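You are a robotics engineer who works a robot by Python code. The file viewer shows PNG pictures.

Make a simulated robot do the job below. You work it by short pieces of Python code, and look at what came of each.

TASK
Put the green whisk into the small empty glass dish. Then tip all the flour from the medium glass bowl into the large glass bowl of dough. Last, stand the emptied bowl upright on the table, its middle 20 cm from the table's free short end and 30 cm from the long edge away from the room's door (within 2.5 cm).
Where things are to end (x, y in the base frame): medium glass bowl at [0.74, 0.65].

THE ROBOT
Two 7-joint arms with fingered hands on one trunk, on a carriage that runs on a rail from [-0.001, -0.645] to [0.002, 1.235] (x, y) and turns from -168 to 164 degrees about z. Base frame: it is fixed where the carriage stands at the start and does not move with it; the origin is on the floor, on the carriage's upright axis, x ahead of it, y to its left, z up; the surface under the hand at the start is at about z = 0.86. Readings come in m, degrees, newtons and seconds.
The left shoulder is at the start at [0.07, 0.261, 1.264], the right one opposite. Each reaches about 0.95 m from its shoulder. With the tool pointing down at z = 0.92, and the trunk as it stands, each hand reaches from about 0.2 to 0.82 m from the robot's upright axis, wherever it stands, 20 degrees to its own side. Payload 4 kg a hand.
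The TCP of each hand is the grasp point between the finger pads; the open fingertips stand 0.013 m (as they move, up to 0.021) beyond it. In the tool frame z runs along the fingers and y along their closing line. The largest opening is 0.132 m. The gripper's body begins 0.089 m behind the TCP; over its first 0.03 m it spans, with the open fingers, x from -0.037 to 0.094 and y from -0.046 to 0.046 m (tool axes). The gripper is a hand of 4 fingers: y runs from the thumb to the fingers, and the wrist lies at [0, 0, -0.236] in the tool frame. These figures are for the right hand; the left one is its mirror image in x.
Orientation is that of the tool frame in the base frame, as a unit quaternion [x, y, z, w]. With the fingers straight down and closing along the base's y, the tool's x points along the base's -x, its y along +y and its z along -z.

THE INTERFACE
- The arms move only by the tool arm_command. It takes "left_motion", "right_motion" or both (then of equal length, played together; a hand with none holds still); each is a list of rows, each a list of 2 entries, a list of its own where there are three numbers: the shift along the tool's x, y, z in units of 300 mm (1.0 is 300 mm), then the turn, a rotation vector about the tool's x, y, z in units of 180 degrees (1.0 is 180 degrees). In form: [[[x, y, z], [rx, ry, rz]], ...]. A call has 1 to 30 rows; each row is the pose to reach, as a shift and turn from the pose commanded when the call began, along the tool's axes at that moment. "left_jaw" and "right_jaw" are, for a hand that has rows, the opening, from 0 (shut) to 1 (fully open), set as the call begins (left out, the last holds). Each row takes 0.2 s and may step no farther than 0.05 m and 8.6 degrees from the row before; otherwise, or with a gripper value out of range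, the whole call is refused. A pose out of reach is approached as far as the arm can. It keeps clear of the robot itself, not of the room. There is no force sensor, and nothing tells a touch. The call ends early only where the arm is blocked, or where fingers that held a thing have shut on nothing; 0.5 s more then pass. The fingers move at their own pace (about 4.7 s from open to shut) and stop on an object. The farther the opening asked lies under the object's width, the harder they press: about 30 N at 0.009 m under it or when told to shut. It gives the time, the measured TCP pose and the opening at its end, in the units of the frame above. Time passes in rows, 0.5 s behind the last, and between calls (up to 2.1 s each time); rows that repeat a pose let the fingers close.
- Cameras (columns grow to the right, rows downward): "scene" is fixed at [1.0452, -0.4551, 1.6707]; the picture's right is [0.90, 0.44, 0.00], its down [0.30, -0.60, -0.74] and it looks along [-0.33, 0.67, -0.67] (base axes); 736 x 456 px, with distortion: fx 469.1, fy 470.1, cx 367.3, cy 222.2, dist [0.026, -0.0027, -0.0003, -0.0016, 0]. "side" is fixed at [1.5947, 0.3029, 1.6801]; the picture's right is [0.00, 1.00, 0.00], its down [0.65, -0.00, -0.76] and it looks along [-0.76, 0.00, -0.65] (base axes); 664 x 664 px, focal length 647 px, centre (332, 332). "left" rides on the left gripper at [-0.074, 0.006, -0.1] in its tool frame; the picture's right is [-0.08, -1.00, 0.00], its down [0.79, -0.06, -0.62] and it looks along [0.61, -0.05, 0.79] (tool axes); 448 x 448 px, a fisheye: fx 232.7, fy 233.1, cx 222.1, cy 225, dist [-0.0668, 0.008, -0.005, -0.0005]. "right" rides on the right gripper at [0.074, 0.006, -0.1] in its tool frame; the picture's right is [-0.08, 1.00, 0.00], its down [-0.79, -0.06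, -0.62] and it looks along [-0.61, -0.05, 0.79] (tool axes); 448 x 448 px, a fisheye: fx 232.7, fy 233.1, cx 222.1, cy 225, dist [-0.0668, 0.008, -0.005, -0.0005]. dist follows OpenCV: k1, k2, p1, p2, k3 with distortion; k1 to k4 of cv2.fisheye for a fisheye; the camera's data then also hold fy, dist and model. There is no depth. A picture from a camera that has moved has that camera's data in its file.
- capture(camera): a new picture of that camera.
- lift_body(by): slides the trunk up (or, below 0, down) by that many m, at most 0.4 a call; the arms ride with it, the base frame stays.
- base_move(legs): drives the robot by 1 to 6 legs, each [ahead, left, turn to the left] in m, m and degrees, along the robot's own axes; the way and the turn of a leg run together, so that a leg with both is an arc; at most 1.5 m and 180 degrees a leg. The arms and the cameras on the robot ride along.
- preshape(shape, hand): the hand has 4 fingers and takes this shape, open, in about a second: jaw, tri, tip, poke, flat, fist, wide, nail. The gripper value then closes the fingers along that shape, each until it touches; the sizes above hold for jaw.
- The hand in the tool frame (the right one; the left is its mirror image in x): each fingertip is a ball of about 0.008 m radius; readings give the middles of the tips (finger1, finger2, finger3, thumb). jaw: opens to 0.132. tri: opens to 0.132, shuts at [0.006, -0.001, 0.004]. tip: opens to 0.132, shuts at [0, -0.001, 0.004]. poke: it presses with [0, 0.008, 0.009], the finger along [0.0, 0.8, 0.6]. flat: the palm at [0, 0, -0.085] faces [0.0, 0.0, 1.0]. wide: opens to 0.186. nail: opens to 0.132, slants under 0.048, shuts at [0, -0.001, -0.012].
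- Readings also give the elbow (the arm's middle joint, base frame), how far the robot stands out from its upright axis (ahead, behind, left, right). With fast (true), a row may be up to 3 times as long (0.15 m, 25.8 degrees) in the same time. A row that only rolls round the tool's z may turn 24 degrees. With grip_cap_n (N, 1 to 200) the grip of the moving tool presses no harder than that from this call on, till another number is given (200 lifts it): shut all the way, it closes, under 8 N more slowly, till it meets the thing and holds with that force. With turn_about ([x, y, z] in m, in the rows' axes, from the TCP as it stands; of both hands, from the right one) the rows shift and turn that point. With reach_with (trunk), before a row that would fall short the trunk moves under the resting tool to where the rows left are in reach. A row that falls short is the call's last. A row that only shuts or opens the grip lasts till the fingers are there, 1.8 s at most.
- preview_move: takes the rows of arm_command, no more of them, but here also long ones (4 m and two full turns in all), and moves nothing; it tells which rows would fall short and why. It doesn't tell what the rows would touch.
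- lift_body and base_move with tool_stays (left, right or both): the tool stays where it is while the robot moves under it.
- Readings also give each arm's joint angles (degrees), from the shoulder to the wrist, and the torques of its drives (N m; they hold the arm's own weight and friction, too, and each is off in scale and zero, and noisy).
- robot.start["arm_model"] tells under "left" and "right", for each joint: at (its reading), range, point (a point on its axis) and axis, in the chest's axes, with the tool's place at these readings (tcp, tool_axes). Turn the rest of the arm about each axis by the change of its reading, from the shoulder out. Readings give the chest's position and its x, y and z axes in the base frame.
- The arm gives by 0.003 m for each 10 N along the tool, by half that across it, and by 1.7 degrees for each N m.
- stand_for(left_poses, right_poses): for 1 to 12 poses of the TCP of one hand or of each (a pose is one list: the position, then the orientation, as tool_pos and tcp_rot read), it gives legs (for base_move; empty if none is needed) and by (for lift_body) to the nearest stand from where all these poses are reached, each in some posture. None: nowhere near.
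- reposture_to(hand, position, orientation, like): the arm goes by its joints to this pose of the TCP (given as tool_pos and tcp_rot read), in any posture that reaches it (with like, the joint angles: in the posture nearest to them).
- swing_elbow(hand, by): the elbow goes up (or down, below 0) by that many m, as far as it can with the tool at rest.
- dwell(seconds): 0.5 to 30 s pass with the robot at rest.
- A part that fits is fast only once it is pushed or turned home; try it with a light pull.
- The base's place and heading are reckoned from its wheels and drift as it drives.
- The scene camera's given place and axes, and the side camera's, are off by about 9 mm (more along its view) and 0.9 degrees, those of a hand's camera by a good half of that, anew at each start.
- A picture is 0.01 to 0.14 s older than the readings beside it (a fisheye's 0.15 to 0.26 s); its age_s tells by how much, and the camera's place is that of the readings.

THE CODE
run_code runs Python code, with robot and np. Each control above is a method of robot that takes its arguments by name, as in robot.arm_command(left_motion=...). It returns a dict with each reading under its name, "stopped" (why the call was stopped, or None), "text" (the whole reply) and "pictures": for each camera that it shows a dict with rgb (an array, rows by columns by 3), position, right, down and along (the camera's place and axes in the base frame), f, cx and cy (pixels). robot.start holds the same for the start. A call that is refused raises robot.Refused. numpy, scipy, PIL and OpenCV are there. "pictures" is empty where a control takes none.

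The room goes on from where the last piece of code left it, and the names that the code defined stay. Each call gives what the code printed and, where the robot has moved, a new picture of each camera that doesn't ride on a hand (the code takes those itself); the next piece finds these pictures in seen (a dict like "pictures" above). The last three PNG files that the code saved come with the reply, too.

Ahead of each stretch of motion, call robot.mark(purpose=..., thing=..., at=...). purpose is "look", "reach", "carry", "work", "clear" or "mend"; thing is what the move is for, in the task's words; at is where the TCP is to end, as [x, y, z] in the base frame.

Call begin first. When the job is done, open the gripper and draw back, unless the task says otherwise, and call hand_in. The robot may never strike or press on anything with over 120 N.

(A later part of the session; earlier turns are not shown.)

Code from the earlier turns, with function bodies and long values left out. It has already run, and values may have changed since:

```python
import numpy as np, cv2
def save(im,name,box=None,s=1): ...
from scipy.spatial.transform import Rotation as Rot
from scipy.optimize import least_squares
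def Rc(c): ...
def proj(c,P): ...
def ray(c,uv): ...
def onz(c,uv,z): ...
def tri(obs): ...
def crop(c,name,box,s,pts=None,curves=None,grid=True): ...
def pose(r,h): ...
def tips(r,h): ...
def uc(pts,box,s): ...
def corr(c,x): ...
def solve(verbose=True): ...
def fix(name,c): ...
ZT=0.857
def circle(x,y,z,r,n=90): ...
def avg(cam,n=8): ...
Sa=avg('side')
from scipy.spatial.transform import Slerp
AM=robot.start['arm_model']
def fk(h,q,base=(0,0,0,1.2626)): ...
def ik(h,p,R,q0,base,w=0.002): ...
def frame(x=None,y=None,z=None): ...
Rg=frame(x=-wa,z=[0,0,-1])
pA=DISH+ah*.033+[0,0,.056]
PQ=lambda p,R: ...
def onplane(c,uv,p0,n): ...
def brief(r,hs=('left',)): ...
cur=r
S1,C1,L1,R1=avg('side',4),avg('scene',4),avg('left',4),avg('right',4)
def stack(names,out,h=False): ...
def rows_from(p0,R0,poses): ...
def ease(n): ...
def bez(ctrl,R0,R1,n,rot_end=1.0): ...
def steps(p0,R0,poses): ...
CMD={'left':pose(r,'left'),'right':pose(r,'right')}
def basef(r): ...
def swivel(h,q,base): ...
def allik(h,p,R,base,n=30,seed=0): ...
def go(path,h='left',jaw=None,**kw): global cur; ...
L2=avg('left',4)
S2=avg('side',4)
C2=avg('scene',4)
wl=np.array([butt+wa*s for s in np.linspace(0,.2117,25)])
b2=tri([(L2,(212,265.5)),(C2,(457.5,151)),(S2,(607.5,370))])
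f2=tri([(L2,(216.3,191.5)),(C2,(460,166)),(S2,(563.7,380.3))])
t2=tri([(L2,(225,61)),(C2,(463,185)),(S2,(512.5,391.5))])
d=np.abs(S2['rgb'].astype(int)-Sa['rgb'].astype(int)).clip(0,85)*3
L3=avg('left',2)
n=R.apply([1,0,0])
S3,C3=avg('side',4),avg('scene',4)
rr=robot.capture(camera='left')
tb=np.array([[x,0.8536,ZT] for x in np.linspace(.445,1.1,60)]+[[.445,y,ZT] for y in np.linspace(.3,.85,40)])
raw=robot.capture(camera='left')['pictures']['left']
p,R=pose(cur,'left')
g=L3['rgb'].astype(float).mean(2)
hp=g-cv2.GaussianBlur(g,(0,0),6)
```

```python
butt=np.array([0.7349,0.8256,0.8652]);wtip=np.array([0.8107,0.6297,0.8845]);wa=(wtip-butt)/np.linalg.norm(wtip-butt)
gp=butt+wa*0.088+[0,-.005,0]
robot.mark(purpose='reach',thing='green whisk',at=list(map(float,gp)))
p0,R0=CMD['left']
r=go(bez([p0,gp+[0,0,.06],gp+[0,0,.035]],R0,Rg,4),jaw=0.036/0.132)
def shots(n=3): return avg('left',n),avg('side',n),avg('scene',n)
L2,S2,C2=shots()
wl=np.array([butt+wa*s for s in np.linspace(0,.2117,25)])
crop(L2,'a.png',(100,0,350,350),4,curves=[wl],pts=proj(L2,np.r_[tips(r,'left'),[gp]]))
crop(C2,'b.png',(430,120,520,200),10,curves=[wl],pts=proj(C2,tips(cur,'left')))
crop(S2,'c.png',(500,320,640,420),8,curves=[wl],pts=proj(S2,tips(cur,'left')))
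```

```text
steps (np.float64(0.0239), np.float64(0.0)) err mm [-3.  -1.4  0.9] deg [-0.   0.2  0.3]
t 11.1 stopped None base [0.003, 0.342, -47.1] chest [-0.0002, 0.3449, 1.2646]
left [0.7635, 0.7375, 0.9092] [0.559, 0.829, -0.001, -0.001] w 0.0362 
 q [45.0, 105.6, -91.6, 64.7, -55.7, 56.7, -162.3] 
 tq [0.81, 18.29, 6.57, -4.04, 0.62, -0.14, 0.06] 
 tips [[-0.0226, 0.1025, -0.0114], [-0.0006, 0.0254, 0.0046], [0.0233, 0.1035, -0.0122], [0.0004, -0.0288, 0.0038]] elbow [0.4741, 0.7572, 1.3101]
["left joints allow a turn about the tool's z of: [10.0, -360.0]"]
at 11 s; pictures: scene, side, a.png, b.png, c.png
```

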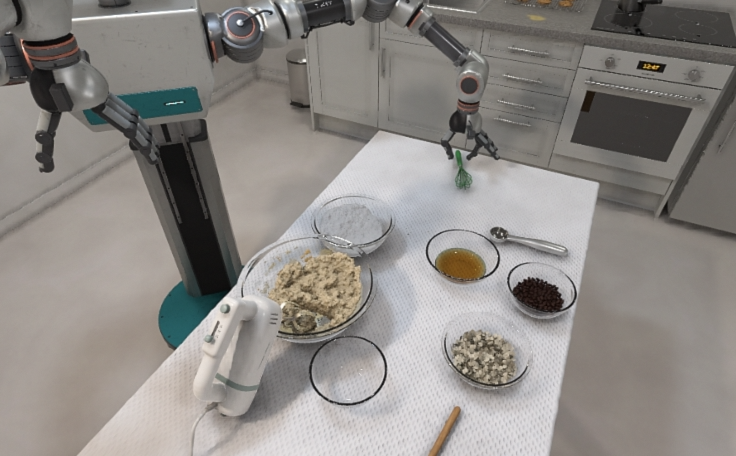

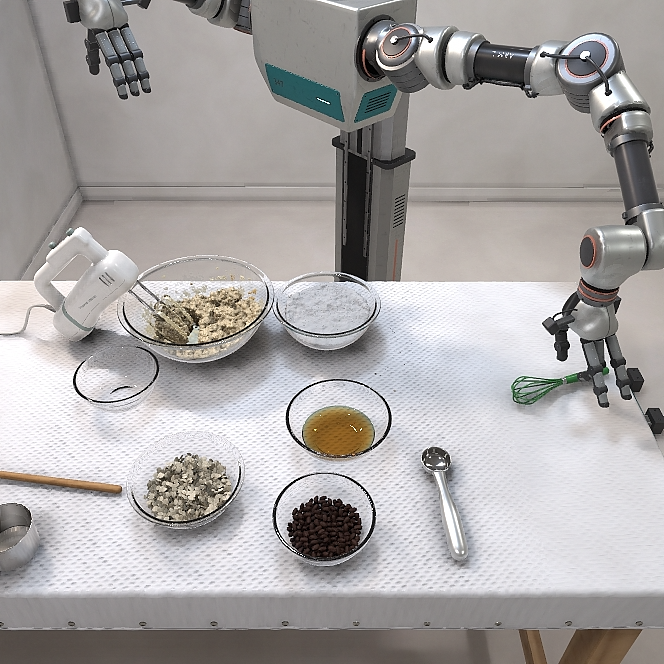

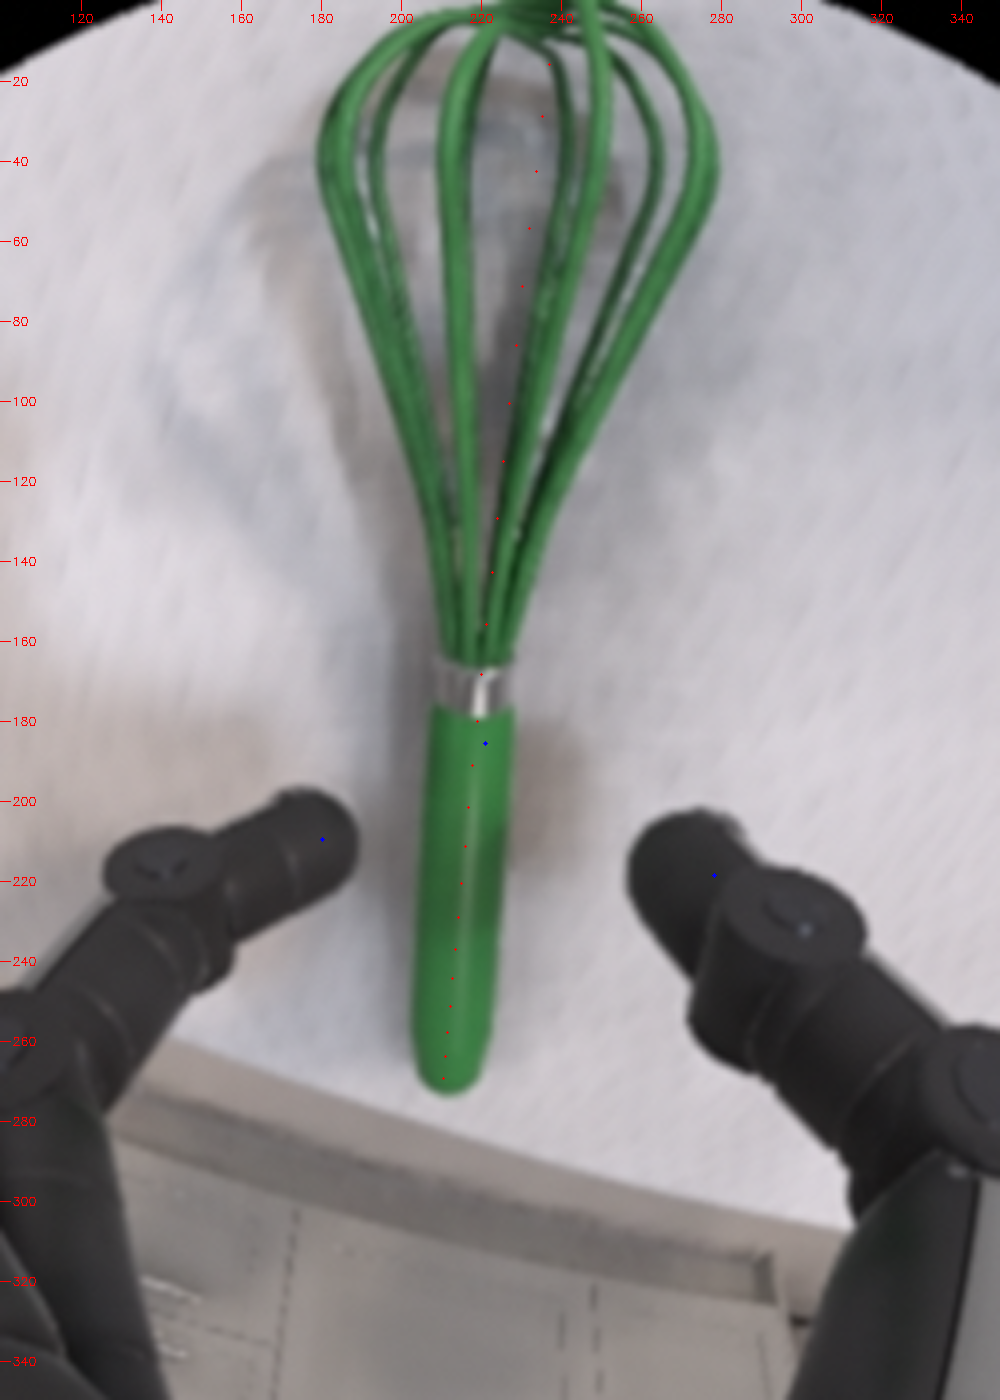

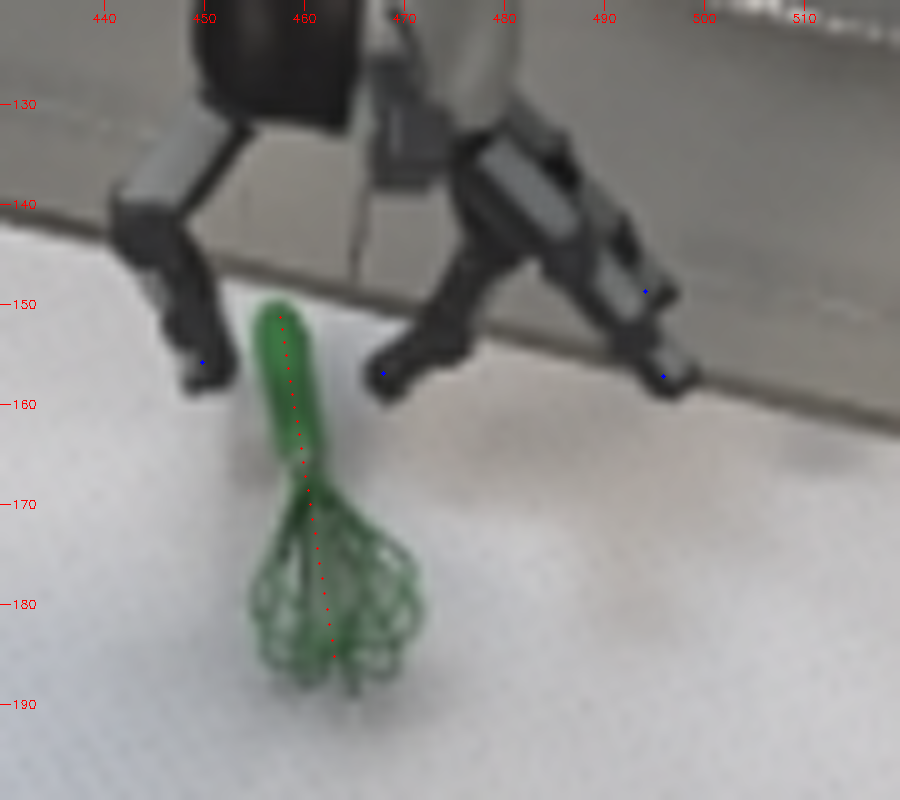

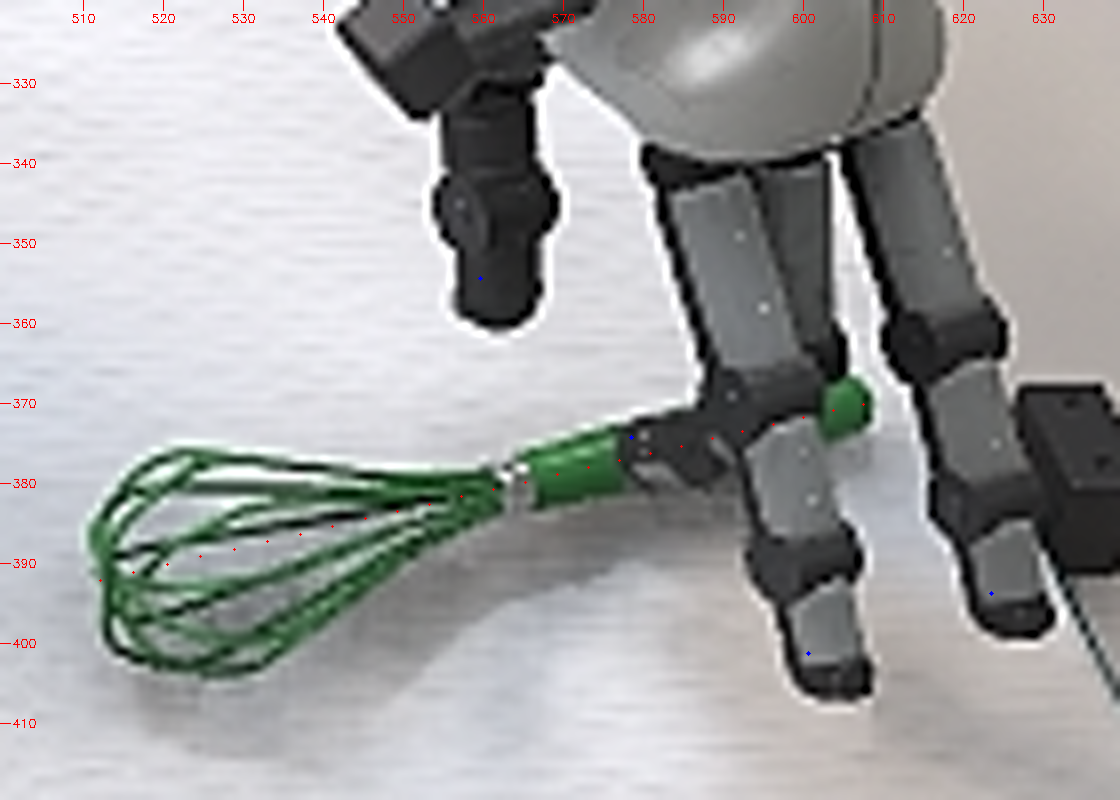

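```python
F=onz(L2,(218.3,171),.8755)[0];H=onz(L2,(216.7,195),.8735)[0];print(F,H,butt+wa*.102)
g=butt+wa*.088+[0,-.003,0]
yv=Rg.apply([0,1,0]);print('lateral',(H-g)@yv)
g=g+yv*(((H-g)@yv)*.6+.0012)+[.002,.001,0];g[2]=.8755
print(g)
p0,R0=CMD['left']
r=go(bez([p0,g+[0,0,.01],g],R0,Rg,4),jaw=0.03/0.132)
r=go([(g,Rg)],jaw=0,grip_cap_n=1.2)
L2,S2,C2=shots()
crop(L2,'a.png',(100,0,350,350),3,pts=proj(L2,np.r_[tips(r,'left')]))
crop(C2,'b.png',(430,120,520,200),10,pts=proj(C2,tips(cur,'left')))
```

```text
[0.77308758 0.72930077 0.8755    ] [0.76589344 0.74665746 0.8735    ] [0.77155338 0.7308718  0.87453259]
lateral 0.0015525888500726103
[0.77050322 0.74266134 0.8755    ]
steps (np.float64(0.0118), np.float64(0.0)) err mm [-1.9 -0.3  0.9] deg [-0.1  0.3  0.3]
t 12.3 stopped None base [0.003, 0.342, -47.1] chest [-0.0001, 0.3449, 1.2646]
left [0.7686, 0.7424, 0.8764] [0.559, 0.829, -0.002, -0.002] w 0.029 
 q [45.0, 101.8, -96.4, 60.8, -51.5, 53.4, -165.4] 
 tq [1.28, 18.58, 6.19, -3.88, 0.66, -0.2, 0.04] 
 tips [[-0.0231, 0.1012, -0.0115], [0.0005, 0.0232, 0.0047], [0.023, 0.101, -0.0105], [-0.0003, -0.025, 0.0041]] elbow [0.4879, 0.7485, 1.2925]
["left joints allow a turn about the tool's z of: [10.0, -360.0]"]
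steps (np.float64(0.0), np.float64(0.0)) err mm [-1.7 -0.1  0.9] deg [-0.   0.2  0.3]
t 13.7 stopped None base [0.003, 0.342, -47.1] chest [0.0001, 0.345, 1.2646]
left [0.7688, 0.7426, 0.8764] [0.559, 0.829, -0.001, -0.001] w 0.0092 
 q [45.0, 101.8, -96.4, 60.9, -51.5, 53.4, -165.4] 
 tq [1.9, 18.12, 6.09, -4.55, 0.75, -0.08, -0.03] 
 tips [[-0.0226, 0.0988, -0.0091], [0.0004, 0.0137, 0.0039], [0.0229, 0.0989, -0.009], [0.0004, -0.0133, 0.0036]] elbow [0.4922, 0.7445, 1.2926]
["left joints allow a turn about the tool's z of: [10.0, -360.0]"]
at 14 s; pictures: scene, side, a.png, b.png
```

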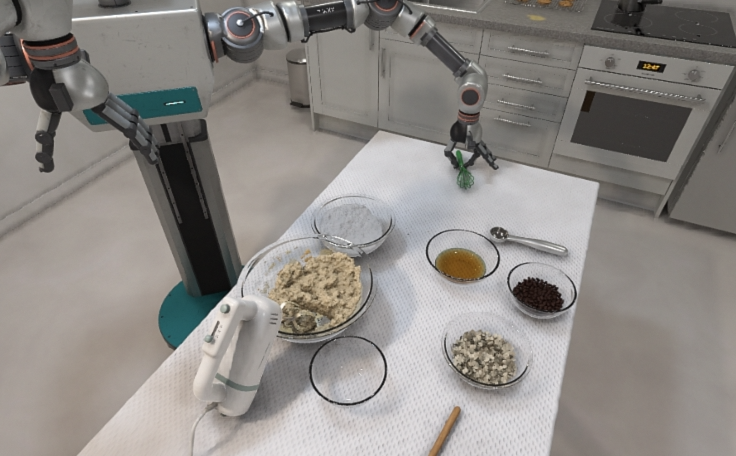

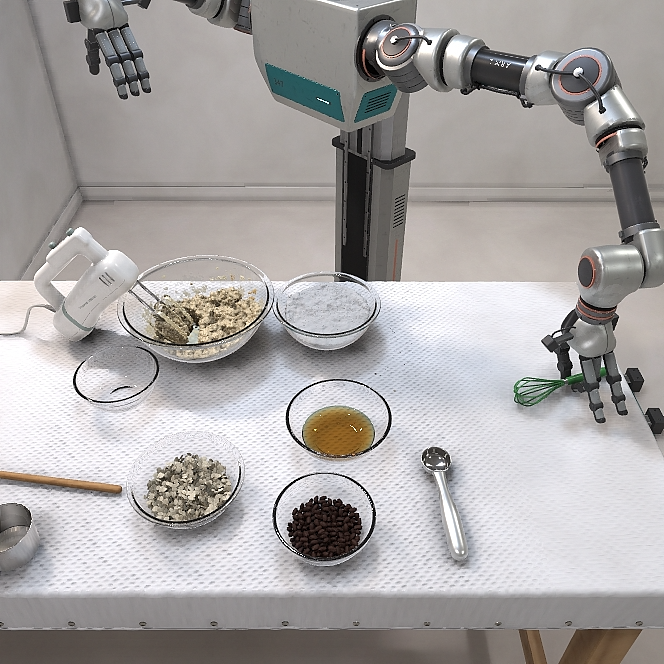

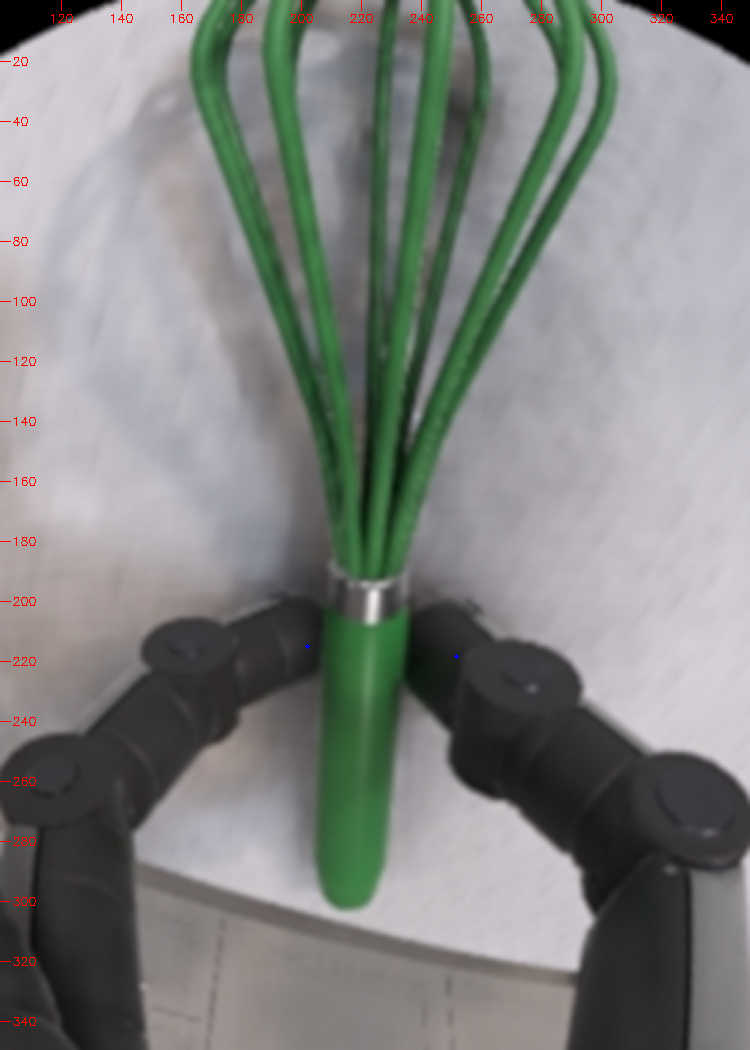

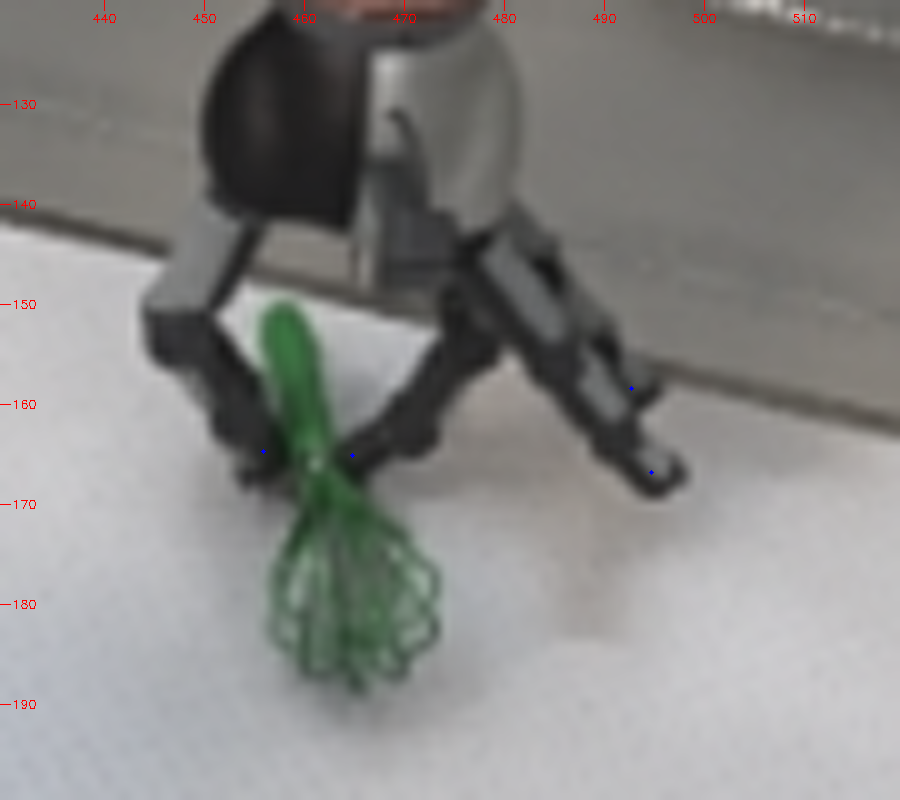

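```python
robot.mark(purpose='carry',thing='green whisk',at=list(map(float,pA)))
Lg=L2;rg=cur
p0,R0=CMD['left']
r=go(bez([p0,p0+[0,0,.025]],R0,R0,4))
L2,S2,C2=shots()
crop(L2,'a.png',(100,0,350,350),3,pts=proj(L2,np.r_[tips(r,'left')]))
crop(C2,'b.png',(430,120,520,200),10,pts=proj(C2,tips(cur,'left')))
crop(S2,'c.png',(500,320,640,420),8,pts=proj(S2,tips(cur,'left')))
```

```text
steps (np.float64(0.0079), np.float64(0.0)) err mm [-1.9 -0.5  0.5] deg [-0.   0.2  0.3]
t 14.9 stopped None base [0.003, 0.342, -47.1] chest [-0.0001, 0.3449, 1.2646]
left [0.7686, 0.7422, 0.901] [0.559, 0.829, -0.001, -0.001] w 0.0096 
 q [44.7, 104.3, -92.6, 62.6, -54.2, 56.2, -163.7] 
 tq [1.46, 17.76, 6.32, -4.72, 0.81, -0.03, -0.08] 
 tips [[-0.0236, 0.0978, -0.0078], [-0.0005, 0.0127, 0.0053], [0.0226, 0.098, -0.0084], [0.0004, -0.0133, 0.0036]] elbow [0.4806, 0.752, 1.307]
["left joints allow a turn about the tool's z of: [10.0, -360.0]"]
at 15 s; pictures: scene, side, a.png, b.png, c.png
```

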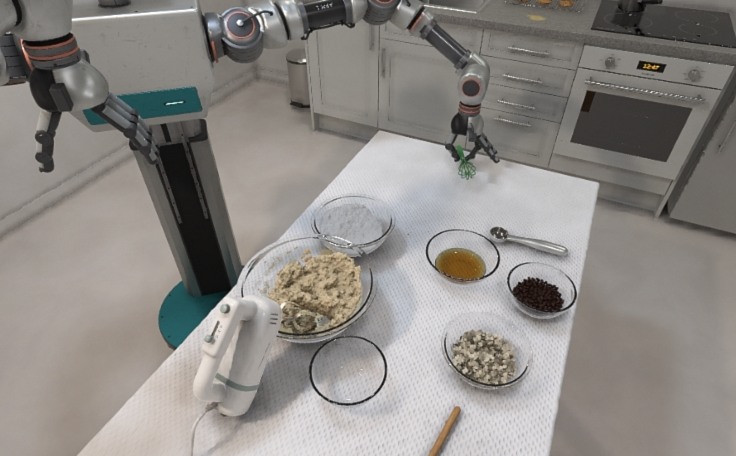

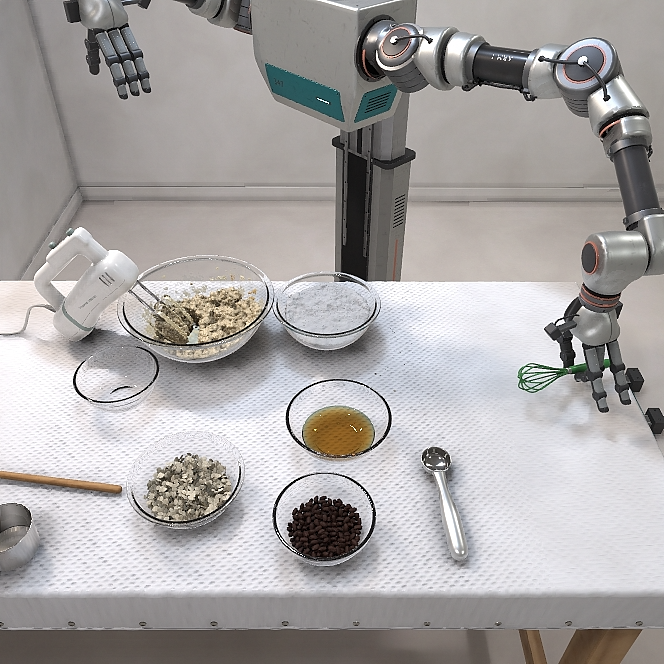

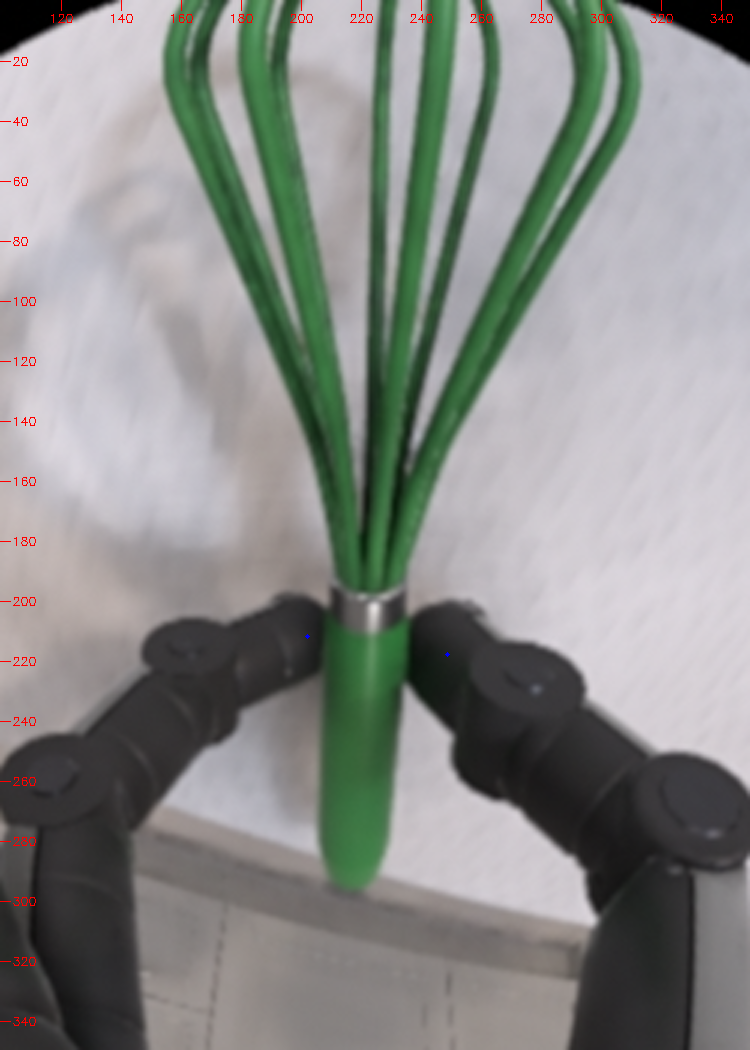

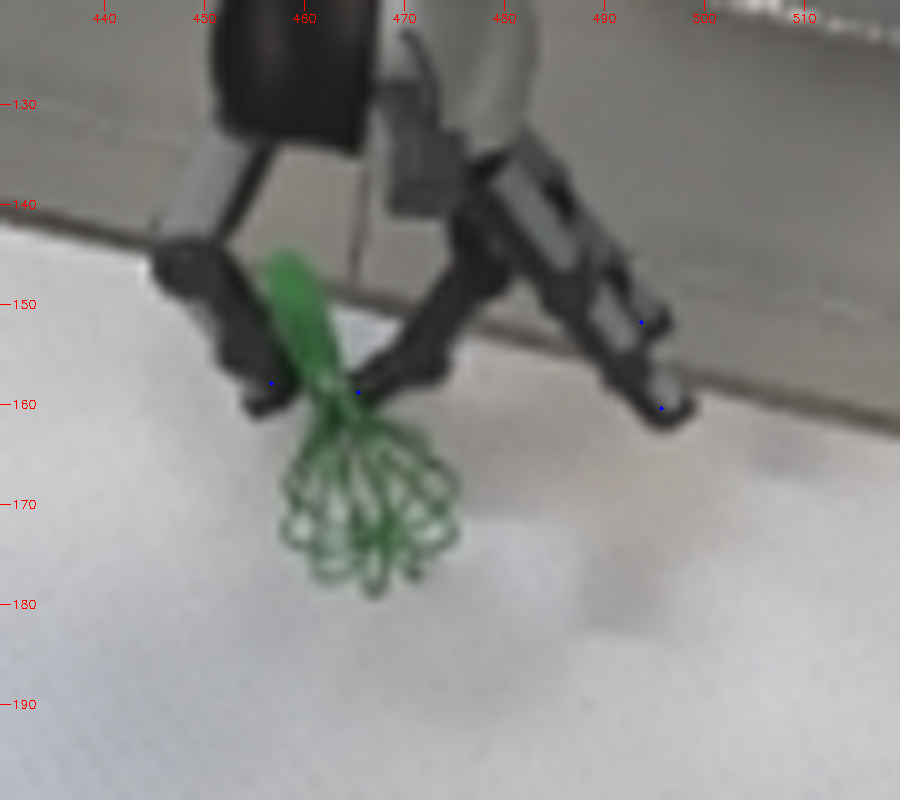

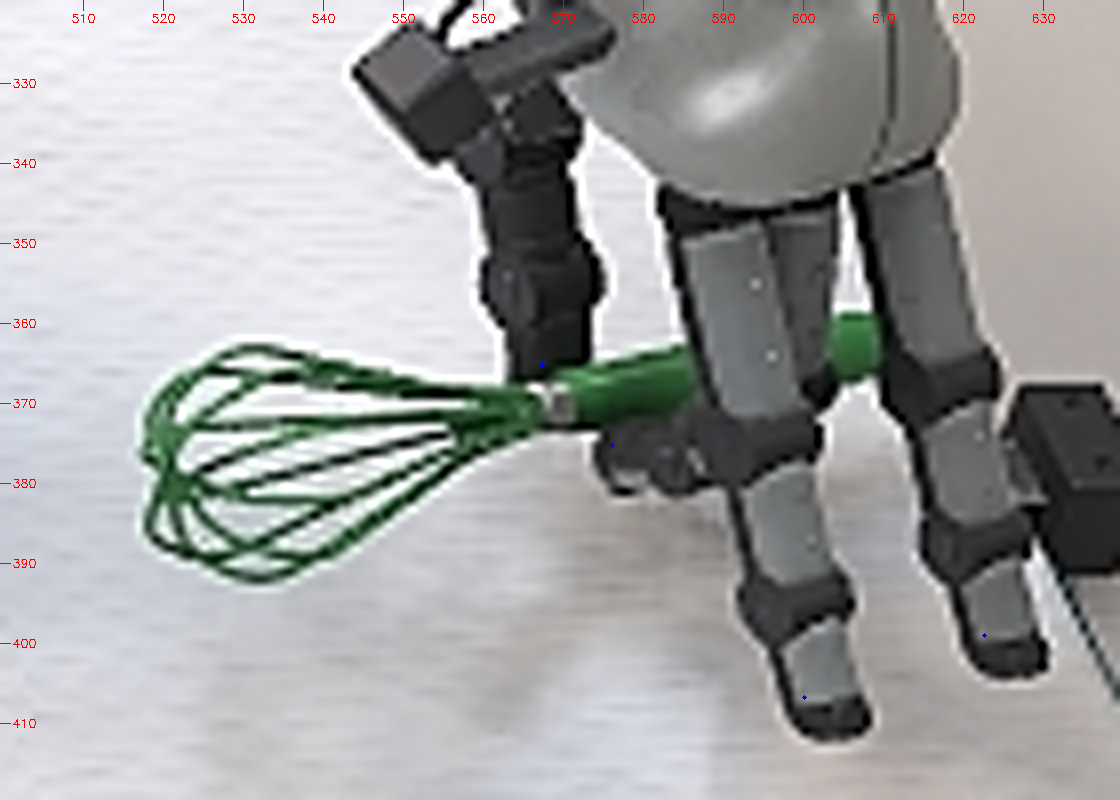

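```python
p,R=pose(cur,'left');n=R.apply([1,0,0])
print('links',np.round(R.inv().apply(onplane(L2,[(119,257),(162,215),(329,268),(275,227)],p-n*.009,n)-p),4))
print(tri([(C2,(458,146)),(S2,(609,363))]),tri([(C2,(462.5,158.5)),(S2,(569,369.7))]),tri([(C2,(467,173)),(S2,(519,377.5))]))
FB=np.array([.6251,.307,.937]);BIG=np.array([.6457,.0679,.963]);GOAL=np.array([.742,.651,.937])
def bowlR(phi,th):
    # columns: u (pinch -> lip), v, w (bowl's up)
    return Rot.from_euler('z',phi+180,degrees=True)*Rot.from_euler('y',th,degrees=True)
PIN=np.array([-.0835,0,-.031]);LIP=np.array([.102,0,0])
def tool_from_bowl(c,Rb,tilt):
    t=np.radians(tilt);Rt=Rb*frame(z=[np.sin(t),0,-np.cos(t)],y=[-np.cos(t),0,-np.sin(t)])
    return c+Rb.apply(PIN)-Rt.apply([0,0,.0045]),Rt
def pourpose(phi,th,tilt,back=None,zl=None):
    Rb=bowlR(phi,th);e=np.array([np.cos(np.radians(phi)),np.sin(np.radians(phi)),0])
    if back is None: back=np.interp(th,[0,20,60,120],[.09,.065,.06,.045])
    if zl is None: zl=np.interp(th,[0,20,60,90],[1.065,1.045,1.01,1.005])
    lip=BIG+e*back;lip[2]=zl
    return tool_from_bowl(lip-Rb.apply(LIP),Rb,tilt)
def dense(keys,dp=.04,da=8):
    out=[keys[0]]
    for (a,A),(b,Bq) in zip(keys,keys[1:]):
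        n=int(max(1,np.ceil(np.linalg.norm(b-a)/dp),np.ceil(np.degrees((A.inv()*Bq).magnitude())/da)))
        sl=Slerp([0,1],Rot.concatenate([A,Bq]));out+=[(a+(b-a)*t,sl(t)) for t in np.arange(1,n+1)/n]
    return out
_AX={h:np.array(AM[h]['axis'])/np.linalg.norm(AM[h]['axis'],axis=1)[:,None] for h in AM}
def fkj(h,q,base):
    m=AM[h];c,s=np.cos(np.radians(base[2])),np.sin(np.radians(base[2]))
    Rm=np.array([[c,-s,0],[s,c,0],[0,0,1]]);t=np.array([base[0],base[1],base[3]]);P=np.zeros((7,3));A=np.zeros((7,3))
    for i in range(7):
        a=_AX[h][i];p=np.array(m['point'][i]);P[i]=Rm@p+t;A[i]=Rm@a
        Ri=cv2.Rodrigues(a*np.radians(q[i]-m['at'][i]))[0];t=t+Rm@(p-Ri@p);Rm=Rm@Ri
    tp=Rm@np.array(m['tcp'])+t
    return tp,Rm@np.array(m['tool_axes']).T,P,np.r_[np.cross(A,tp-P).T,A.T*.25]
def track(h,poses,q,base,gain=.15):
    lo,hi=np.array(AM[h]['range']).T;q=np.array(q,float);out=[]
    for p,R in poses:
        M=R.as_matrix()
        for it in range(8):
            tp,Rm,P,J=fkj(h,q,base);e=np.r_[p-tp,cv2.Rodrigues(M@Rm.T)[0][:,0]*.25]
            Ji=J.T@np.linalg.inv(J@J.T+1e-4*np.eye(6))
            g=np.maximum(0,45-(q-lo))-np.maximum(0,45-(hi-q))
            dq=np.degrees(Ji@e)+((np.eye(7)-Ji@J)@g*gain if it<3 else 0)
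            q=np.clip(q+dq*min(1,12/max(1e-9,abs(dq).max())),lo,hi)
        out.append((q.copy(),np.linalg.norm(e),min((q-lo).min(),(hi-q).min()),P))
    return out
def plan(phi0,phi1,phi2):
    RA=Rg*Rot.from_rotvec([0,np.radians(-17),0])
    k=[((gp+pA)/2+[0,0,.15],Rg),(pA+[0,0,.1],RA),(pA,RA),(pA+[0,0,.15],RA)]
    k+=[tool_from_bowl(FB+[0,0,.08],bowlR(phi0,0),40),tool_from_bowl(FB,bowlR(phi0,0),40),tool_from_bowl(FB+[0,.02,.125],bowlR(phi0,0),45)]
    for th,ti in [(20,45),(40,43),(60,38),(75,25),(90,10),(105,0),(120,-5)]:
        k.append(pourpose(np.interp(th,[20,105],[phi0,phi1]),th,ti))
    k+=k[-2:-8:-1]+[tool_from_bowl(GOAL+[0,0,.08],bowlR(phi2,0),42),tool_from_bowl(GOAL,bowlR(phi2,0),42)]
    return dense(k)
import time;t0=time.time();res=[]
for ph in [(75,35,120),(60,35,110),(90,45,130)]:
    pl=plan(*ph)
    for y in [.2,.345,.45]:
        for hd in [-47,-60,-75]:
            for zc in [1.2646]:
                base=(0,y,hd,zc);q=np.array(cur['left_joint angles']);tp,Rm,_,_=fkj('left',q,base)
                o=track('left',dense([(tp,Rot.from_matrix(Rm)),pl[0]])+pl,q,base)[-len(pl):]
                rt,_,RP,_=fkj('right',cur['right_joint angles'],base)
                dr=min(np.linalg.norm(a[3][5]-x) for a in o for x in (rt,RP[5],(rt+RP[5])/2))
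                print(ph,y,hd,'err',round(max(a[1] for a in o),3),'margin',round(min(a[2] for a in o)),'at',int(np.argmin([a[2] for a in o])),len(o),'q6min',round(min(a[0][5] for a in o)),'right',round(dr,2),'elbz',round(min(a[3][3][2] for a in o),2))
print(time.time()-t0)
```

```text
links [[-0.009   0.0431 -0.0409]
 [-0.009   0.0309 -0.0115]
 [-0.009  -0.0433 -0.0408]
 [-0.009  -0.0229 -0.0151]]
(array([0.73512708, 0.82337008, 0.88452898]), [array([0.1, 0.4]), array([ 0.3, -0.6])]) (array([0.77465046, 0.73374441, 0.90295084]), [array([-0. , -0.1]), array([-0.1,  0.2])]) (array([0.81625592, 0.63227502, 0.9252107 ]), [array([0.1, 0.1]), array([ 0.1, -0.2])])
(75, 35, 120) 0.2 -47 err 0.32 margin 0 at 54 101 q6min 51 right 0.26 elbz 1.1
(75, 35, 120) 0.2 -60 err 0.247 margin 0 at 56 101 q6min 52 right 0.35 elbz 1.16
(75, 35, 120) 0.2 -75 err 0.312 margin 0 at 30 101 q6min 52 right 0.48 elbz 1.21
(75, 35, 120) 0.345 -47 err 0.223 margin 0 at 10 101 q6min 37 right 0.14 elbz 1.15
(75, 35, 120) 0.345 -60 err 0.299 margin 0 at 53 101 q6min 38 right 0.31 elbz 1.05
(75, 35, 120) 0.345 -75 err 0.201 margin 0 at 56 101 q6min 45 right 0.41 elbz 1.17
(75, 35, 120) 0.45 -47 err 0.421 margin 0 at 7 101 q6min 39 right 0.15 elbz 1.17
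(75, 35, 120) 0.45 -60 err 0.359 margin 0 at 9 101 q6min 54 right 0.34 elbz 1.01
(75, 35, 120) 0.45 -75 err 0.23 margin 0 at 14 101 q6min 33 right 0.4 elbz 1.2
(60, 35, 110) 0.2 -47 err 0.223 margin 0 at 48 103 q6min 64 right 0.19 elbz 1.15
(60, 35, 110) 0.2 -60 err 0.347 margin 0 at 58 103 q6min 60 right 0.35 elbz 1.16
(60, 35, 110) 0.2 -75 err 0.421 margin 0 at 61 103 q6min 53 right 0.48 elbz 1.22
(60, 35, 110) 0.345 -47 err 0.223 margin 0 at 10 103 q6min 56 right 0.14 elbz 1.18
(60, 35, 110) 0.345 -60 err 0.226 margin 0 at 46 103 q6min 51 right 0.19 elbz 1.16
(60, 35, 110) 0.345 -75 err 0.201 margin 0 at 58 103 q6min 53 right 0.41 elbz 1.17
(60, 35, 110) 0.45 -47 err 0.421 margin 0 at 7 103 q6min 50 right 0.15 elbz 1.17
(60, 35, 110) 0.45 -60 err 0.358 margin 0 at 9 103 q6min 54 right 0.33 elbz 1.03
(60, 35, 110) 0.45 -75 err 0.23 margin 0 at 14 103 q6min 44 right 0.39 elbz 1.2
(90, 45, 130) 0.2 -47 err 0.328 margin 0 at 53 102 q6min 39 right 0.28 elbz 1.17
(90, 45, 130) 0.2 -60 err 0.243 margin 0 at 56 102 q6min 43 right 0.36 elbz 1.16
(90, 45, 130) 0.2 -75 err 0.275 margin 0 at 28 102 q6min 40 right 0.48 elbz 1.17
(90, 45, 130) 0.345 -47 err 0.43 margin 0 at 10 102 q6min 21 right 0.28 elbz 1.01
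(90, 45, 130) 0.345 -60 err 0.315 margin 0 at 53 102 q6min 27 right 0.33 elbz 1.18
(90, 45, 130) 0.345 -75 err 0.255 margin 0 at 30 102 q6min 32 right 0.43 elbz 1.17
(90, 45, 130) 0.45 -47 err 0.421 margin 0 at 7 102 q6min 22 right 0.15 elbz 1.18
(90, 45, 130) 0.45 -60 err 0.392 margin 0 at 9 102 q6min 54 right 0.36 elbz 0.99
(90, 45, 130) 0.45 -75 err 0.249 margin 0 at 14 102 q6min 22 right 0.43 elbz 1.2
3.9266223907470703
at 15 s; pictures: none, as the robot has not moved
```

```python
pl=plan(75,35,120)
base=(0,.25,-60,1.2646);q=np.array(cur['left_joint angles']);tp,Rm,_,_=fkj('left',q,base)
o=track('left',dense([(tp,Rot.from_matrix(Rm)),pl[0]])+pl,q,base)[-len(pl):]
for i,(a,(p,R)) in enumerate(zip(o,pl)):
    if i%2==0 and i<66: print(i,np.round(p,2),np.round(R.apply([0,0,1]),2),np.round(a[0]),round(a[1],3),np.round(a[3][3],2),round(swivel('left',a[0],base)))
```

```text
0 [0.79 0.33 1.04] [ 0.  0. -1.] [  45.  109.  -61.   83.  -75.   78. -122.] 0.0 [0.55 0.55 1.34] 17
2 [0.79 0.25 1.04] [ 0.02 -0.05 -1.  ] [  43.  100.  -52.   82.  -80.   80. -115.] 0.0 [0.57 0.52 1.31] 10
4 [0.8  0.18 1.03] [ 0.04 -0.1  -0.99] [  44.   90.  -43.   80.  -88.   84. -108.] 0.0 [0.6  0.48 1.26] -1
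6 [0.8  0.1  1.03] [ 0.06 -0.15 -0.99] [  50.   78.  -41.   76.  -97.   88. -105.] 0.0 [0.62 0.42 1.22] -11
8 [0.8  0.03 1.02] [ 0.08 -0.2  -0.98] [  58.   69.  -44.   70. -103.   88. -103.] 0.0 [0.63 0.36 1.2 ] -17
10 [ 0.81 -0.04  1.02] [ 0.1  -0.25 -0.96] [  64.   59.  -48.   61. -107.   85. -103.] 0.0 [0.63 0.3  1.19] -20
12 [ 0.81 -0.08  0.98] [ 0.11 -0.27 -0.96] [  65.   54.  -51.   55. -108.   79. -104.] 0.0 [0.62 0.27 1.18] -19
14 [ 0.81 -0.08  0.91] [ 0.11 -0.27 -0.96] [  59.   52.  -52.   51. -107.   72. -106.] 0.0 [0.61 0.27 1.16] -16
16 [ 0.81 -0.08  0.99] [ 0.11 -0.27 -0.96] [  66.   55.  -53.   55. -107.   79. -104.] 0.0 [0.62 0.27 1.19] -18
18 [ 0.81 -0.08  1.06] [ 0.11 -0.27 -0.96] [  75.   55.  -55.   56. -106.   86. -103.] 0.0 [0.63 0.27 1.22] -20
20 [ 0.79 -0.01  1.05] [ 0.04 -0.31 -0.95] [ 66.  69. -54.  70. -95.  83. -93.] 0.0 [0.63 0.36 1.22] -15
22 [0.76 0.06 1.04] [-0.02 -0.36 -0.93] [ 56.  83. -54.  82. -82.  74. -87.] 0.0 [0.61 0.44 1.24] -6
24 [0.74 0.14 1.03] [-0.07 -0.41 -0.91] [ 47.  98. -60.  91. -64.  61. -89.] 0.0 [0.58 0.51 1.29] 10
26 [0.71 0.21 1.02] [-0.11 -0.47 -0.88] [ 48. 111. -76.  98. -47.  51. -98.] 0.0 [0.54 0.56 1.34] 22
28 [0.69 0.28 1.01] [-0.14 -0.53 -0.84] [  54.  120.  -92.  101.  -35.   49. -108.] 0.0 [0.49 0.6  1.36] 28
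30 [0.66 0.35 1.  ] [-0.16 -0.59 -0.79] [  60.  127. -105.  101.  -27.   53. -115.] 0.0 [0.45 0.63 1.36] 33
32 [0.65 0.39 0.96] [-0.17 -0.62 -0.77] [  63.  128. -115.   98.  -22.   53. -122.] 0.0 [0.44 0.64 1.34] 37
34 [0.65 0.39 0.91] [-0.17 -0.62 -0.77] [  66.  123. -124.   95.  -18.   48. -128.] 0.0 [0.46 0.63 1.32] 41
36 [0.65 0.4  0.97] [-0.17 -0.65 -0.74] [  60.  128. -115.   97.  -16.   55. -127.] 0.0 [0.44 0.64 1.36] 40
38 [0.65 0.41 1.03] [-0.18 -0.68 -0.71] [  56.  133. -108.   98.  -14.   63. -126.] 0.0 [0.42 0.64 1.39] 39
40 [0.68 0.36 1.06] [-0.15 -0.55 -0.82] [  44.  131.  -92.  101.  -19.   56. -113.] 0.0 [0.45 0.61 1.42] 39
42 [0.71 0.31 1.08] [-0.11 -0.41 -0.91] [ 32. 128. -74.  99. -26.  54. -98.] 0.0 [0.48 0.56 1.45] 39
44 [0.73 0.29 1.11] [-0.06 -0.17 -0.98] [ 18. 129. -54.  96. -39.  60. -87.] 0.0 [0.5  0.51 1.48] 41
46 [0.74 0.26 1.14] [ 0.03  0.05 -1.  ] [  7. 131. -38.  94. -51.  65. -77.] 0.0 [0.52 0.47 1.49] 43
48 [0.74 0.23 1.15] [ 0.15  0.23 -0.96] [ -3. 132. -23.  94. -62.  72. -69.] 0.0 [0.53 0.43 1.5 ] 44
50 [0.74 0.2  1.16] [ 0.29  0.39 -0.87] [-12. 135. -11.  95. -72.  78. -61.] 0.0 [0.54 0.38 1.51] 47
52 [0.73 0.18 1.18] [ 0.43  0.53 -0.73] [-22. 140.  -1.  97. -81.  85. -53.] 0.0 [0.54 0.32 1.52] 52
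54 [0.72 0.16 1.18] [ 0.57  0.62 -0.54] [-30. 145.   6.  99. -88.  93. -46.] 0.0 [0.53 0.27 1.51] 57
56 [0.71 0.13 1.19] [ 0.69  0.66 -0.3 ] [-40. 147.  16. 101. -98. 106. -39.] 0.007 [0.54 0.22 1.49] 56
58 [0.7  0.11 1.19] [ 0.76  0.65 -0.07] [ -49.  147.   22.  102. -106.  115.  -35.] 0.033 [0.56 0.19 1.45] 55
60 [0.68 0.09 1.19] [0.79 0.59 0.15] [ -56.  147.   21.  102. -107.  115.  -28.] 0.107 [0.57 0.17 1.42] 56
62 [0.65 0.07 1.19] [0.76 0.53 0.37] [ -64.  147.   19.  100. -103.  115.  -19.] 0.196 [0.58 0.16 1.38] 59
64 [0.63 0.05 1.18] [0.67 0.47 0.57] [-66. 147.  16.  92. -97. 115. -11.] 0.264 [0.58 0.16 1.37] 62
at 15 s; pictures: none, as the robot has not moved
```

```python
def planp(phi0,phi1):
    k=[tool_from_bowl(FB+[0,0,.08],bowlR(phi0,0),40),tool_from_bowl(FB,bowlR(phi0,0),40),tool_from_bowl(FB+[0,.02,.125],bowlR(phi0,0),45)]
    for th,ti in [(20,45),(40,43),(60,38),(75,25),(90,10),(105,0),(120,-5)]:
        k.append(pourpose(np.interp(th,[20,105],[phi0,phi1]),th,ti))
    return dense(k)
def iks(h,p,R,base,sw,q0):
    lo,hi=np.array(AM[h]['range']).T;M=R.as_matrix()
    def f(q):
        a,b,P,_=fkj(h,q,base);s,e,w=P[1],P[3],P[5];d=(w-s)/np.linalg.norm(w-s)
        up=np.array([0,0,1.])-d*d[2];up/=np.linalg.norm(up);out=np.cross(up,d)*(1 if h=='left' else -1)
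        return np.r_[(a-p)*10,cv2.Rodrigues(M@b.T)[0][:,0]*2,.1*(np.arctan2((e-s)@up,(e-s)@out)-np.radians(sw))]
    s=least_squares(f,np.clip(q0,lo+.1,hi-.1),bounds=(lo,hi),max_nfev=40);return s.x,np.linalg.norm(s.fun[:6])
res=[];t0=time.time()
for ph in [(75,35),(60,35),(90,45),(60,20),(50,50)]:
    pl=planp(*ph)
    for y in [-.1,.05,.2,.345]:
        for hd in [0,-15,-30,-47]:
            for zc in [1.2646]:
              for sw in [0,30]:
                base=(0,y,hd,zc);q,e=iks('left',*pl[0],base,sw,[70,60,-70,70,-30,60,-110])
                if e>.01: continue
                o=track('left',pl,q,base)
                res.append((round(min(a[2] for a in o))-1000*max(a[1] for a in o),ph,y,hd,sw,round(min(a[0][5] for a in o)),np.round(o[2][0]),np.round(o[-1][0]),round(min(a[3][3][2] for a in o),2)))
res.sort(key=lambda a:-a[0])
for a in res[:30]: print(round(a[0]),*a[1:])
print(time.time()-t0)
```

```text
-55 (60, 20) 0.345 -30 0 67 [ 68.  65. -89.  73. -51.  69. -97.] [  98.  -23. -147.   56. -147.  115.  -60.] 1.18
-55 (60, 20) 0.345 -30 30 59 [  91.   64. -124.   76.  -34.   60. -106.] [  98.  -23. -147.   56. -147.  115.  -60.] 1.23
-77 (60, 20) 0.2 -15 0 80 [  75.   52.  -98.   55.  -47.   81. -112.] [ 106.  -23. -147.   74. -143.  115.  -46.] 1.18
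-77 (60, 20) 0.2 -15 30 75 [  87.   51. -122.   58.  -31.   75. -118.] [ 106.  -23. -147.   74. -143.  115.  -46.] 1.21
-84 (60, 35) 0.345 -30 0 67 [ 68.  65. -89.  73. -51.  69. -97.] [  88.  -23. -147.   32. -153.  115.  -77.] 1.18
-84 (60, 35) 0.345 -30 30 59 [  91.   64. -124.   76.  -34.   60. -106.] [  88.  -23. -147.   32. -153.  115.  -77.] 1.23
-84 (75, 35) 0.345 -30 0 54 [ 57.  73. -79.  87. -56.  56. -81.] [  88.  -23. -147.   32. -153.  115.  -77.] 1.19
-84 (75, 35) 0.345 -30 30 45 [  92.   72. -124.   89.  -40.   46.  -90.] [  88.  -23. -147.   32. -153.  115.  -77.] 1.23
-100 (75, 35) 0.05 0 0 85 [  77.   41. -103.   38.  -41.   86. -118.] [ 106.  -23. -147.   73. -142.  115.  -47.] 1.18
-100 (75, 35) 0.05 0 30 81 [  84.   41. -122.   41.  -26.   82. -122.] [ 106.  -23. -147.   73. -142.  115.  -47.] 1.19
-107 (60, 35) 0.2 -15 0 80 [  75.   52.  -98.   55.  -47.   81. -112.] [ 100.  -23. -147.   58. -141.  115.  -59.] 1.18
-107 (60, 35) 0.2 -15 30 75 [  87.   51. -122.   58.  -31.   75. -118.] [ 100.  -23. -147.   58. -141.  115.  -59.] 1.21
-107 (75, 35) 0.2 -15 0 66 [ 69.  62. -90.  71. -50.  68. -96.] [ 100.  -23. -147.   58. -141.  115.  -59.] 1.18
-107 (75, 35) 0.2 -15 30 59 [  90.   61. -124.   74.  -32.   59. -105.] [ 100.  -23. -147.   58. -141.  115.  -59.] 1.23
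-114 (90, 45) -0.1 0 30 84 [  81.   50. -124.   31.  -20.   86. -125.] [ 110.  -23. -147.   84. -130.  115.  -35.] 1.18
-114 (90, 45) -0.1 0 0 85 [  75.   50. -104.   28.  -35.   89. -122.] [ 110.  -23. -147.   84. -130.  115.  -35.] 1.17
-121 (90, 45) 0.05 0 0 69 [ 73.  54. -94.  59. -47.  71. -99.] [ 102.  -23. -147.   63. -140.  115.  -55.] 1.18
-121 (90, 45) 0.05 0 30 63 [  88.   53. -123.   63.  -28.   63. -107.] [ 102.  -23. -147.   63. -140.  115.  -55.] 1.22
-128 (75, 35) 0.05 -15 30 74 [  87.   69. -122.   60.  -31.   75. -119.] [ 111.  -23. -147.   85. -122.  115.  -33.] 1.22
-128 (75, 35) 0.05 -15 0 80 [  65.   69.  -86.   58.  -48.   81. -113.] [ 111.  -23. -147.   85. -122.  115.  -33.] 1.19
-128 (60, 35) 0.05 -15 30 89 [  84.   57. -122.   43.  -31.   89. -133.] [ 111.  -23. -147.   85. -122.  115.  -33.] 1.2
-128 (60, 35) 0.05 -15 0 89 [  73.   58.  -97.   40.  -47.   94. -129.] [ 111.  -23. -147.   85. -122.  115.  -33.] 1.18
-128 (90, 45) 0.2 -15 0 53 [ 61.  70. -83.  86. -56.  55. -79.] [  94.  -23. -147.   45. -144.  115.  -69.] 1.18
-128 (90, 45) 0.2 -15 30 44 [  92.   69. -124.   88.  -38.   45.  -89.] [  94.  -23. -147.   45. -144.  115.  -69.] 1.23
-129 (60, 20) 0.05 -15 30 86 [  84.   57. -122.   43.  -31.   89. -133.] [ 114.  -23. -147.   98. -129.  115.  -21.] 1.2
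-129 (60, 20) 0.05 -15 0 86 [  73.   58.  -97.   40.  -47.   94. -129.] [ 114.  -23. -147.   98. -129.  115.  -21.] 1.18
-138 (90, 45) 0.05 -15 30 59 [  90.   79. -123.   76.  -34.   61. -106.] [ 108.  -23. -147.   76. -120.  115.  -41.] 1.24
-138 (90, 45) 0.05 -15 0 67 [ 42.  78. -62.  73. -51.  69. -98.] [ 108.  -23. -147.   76. -120.  115.  -41.] 1.18
-139 (50, 50) 0.2 -15 0 87 [  77.   44. -102.   43.  -46.   90. -123.] [  91.  -23. -147.   38. -148.  115.  -75.] 1.18
-139 (50, 50) 0.2 -15 30 85 [  85.   43. -122.   46.  -31.   85. -127.] [  91.  -23. -147.   38. -148.  115.  -75.] 1.2
11.90822172164917
at 15 s; pictures: none, as the robot has not moved
```

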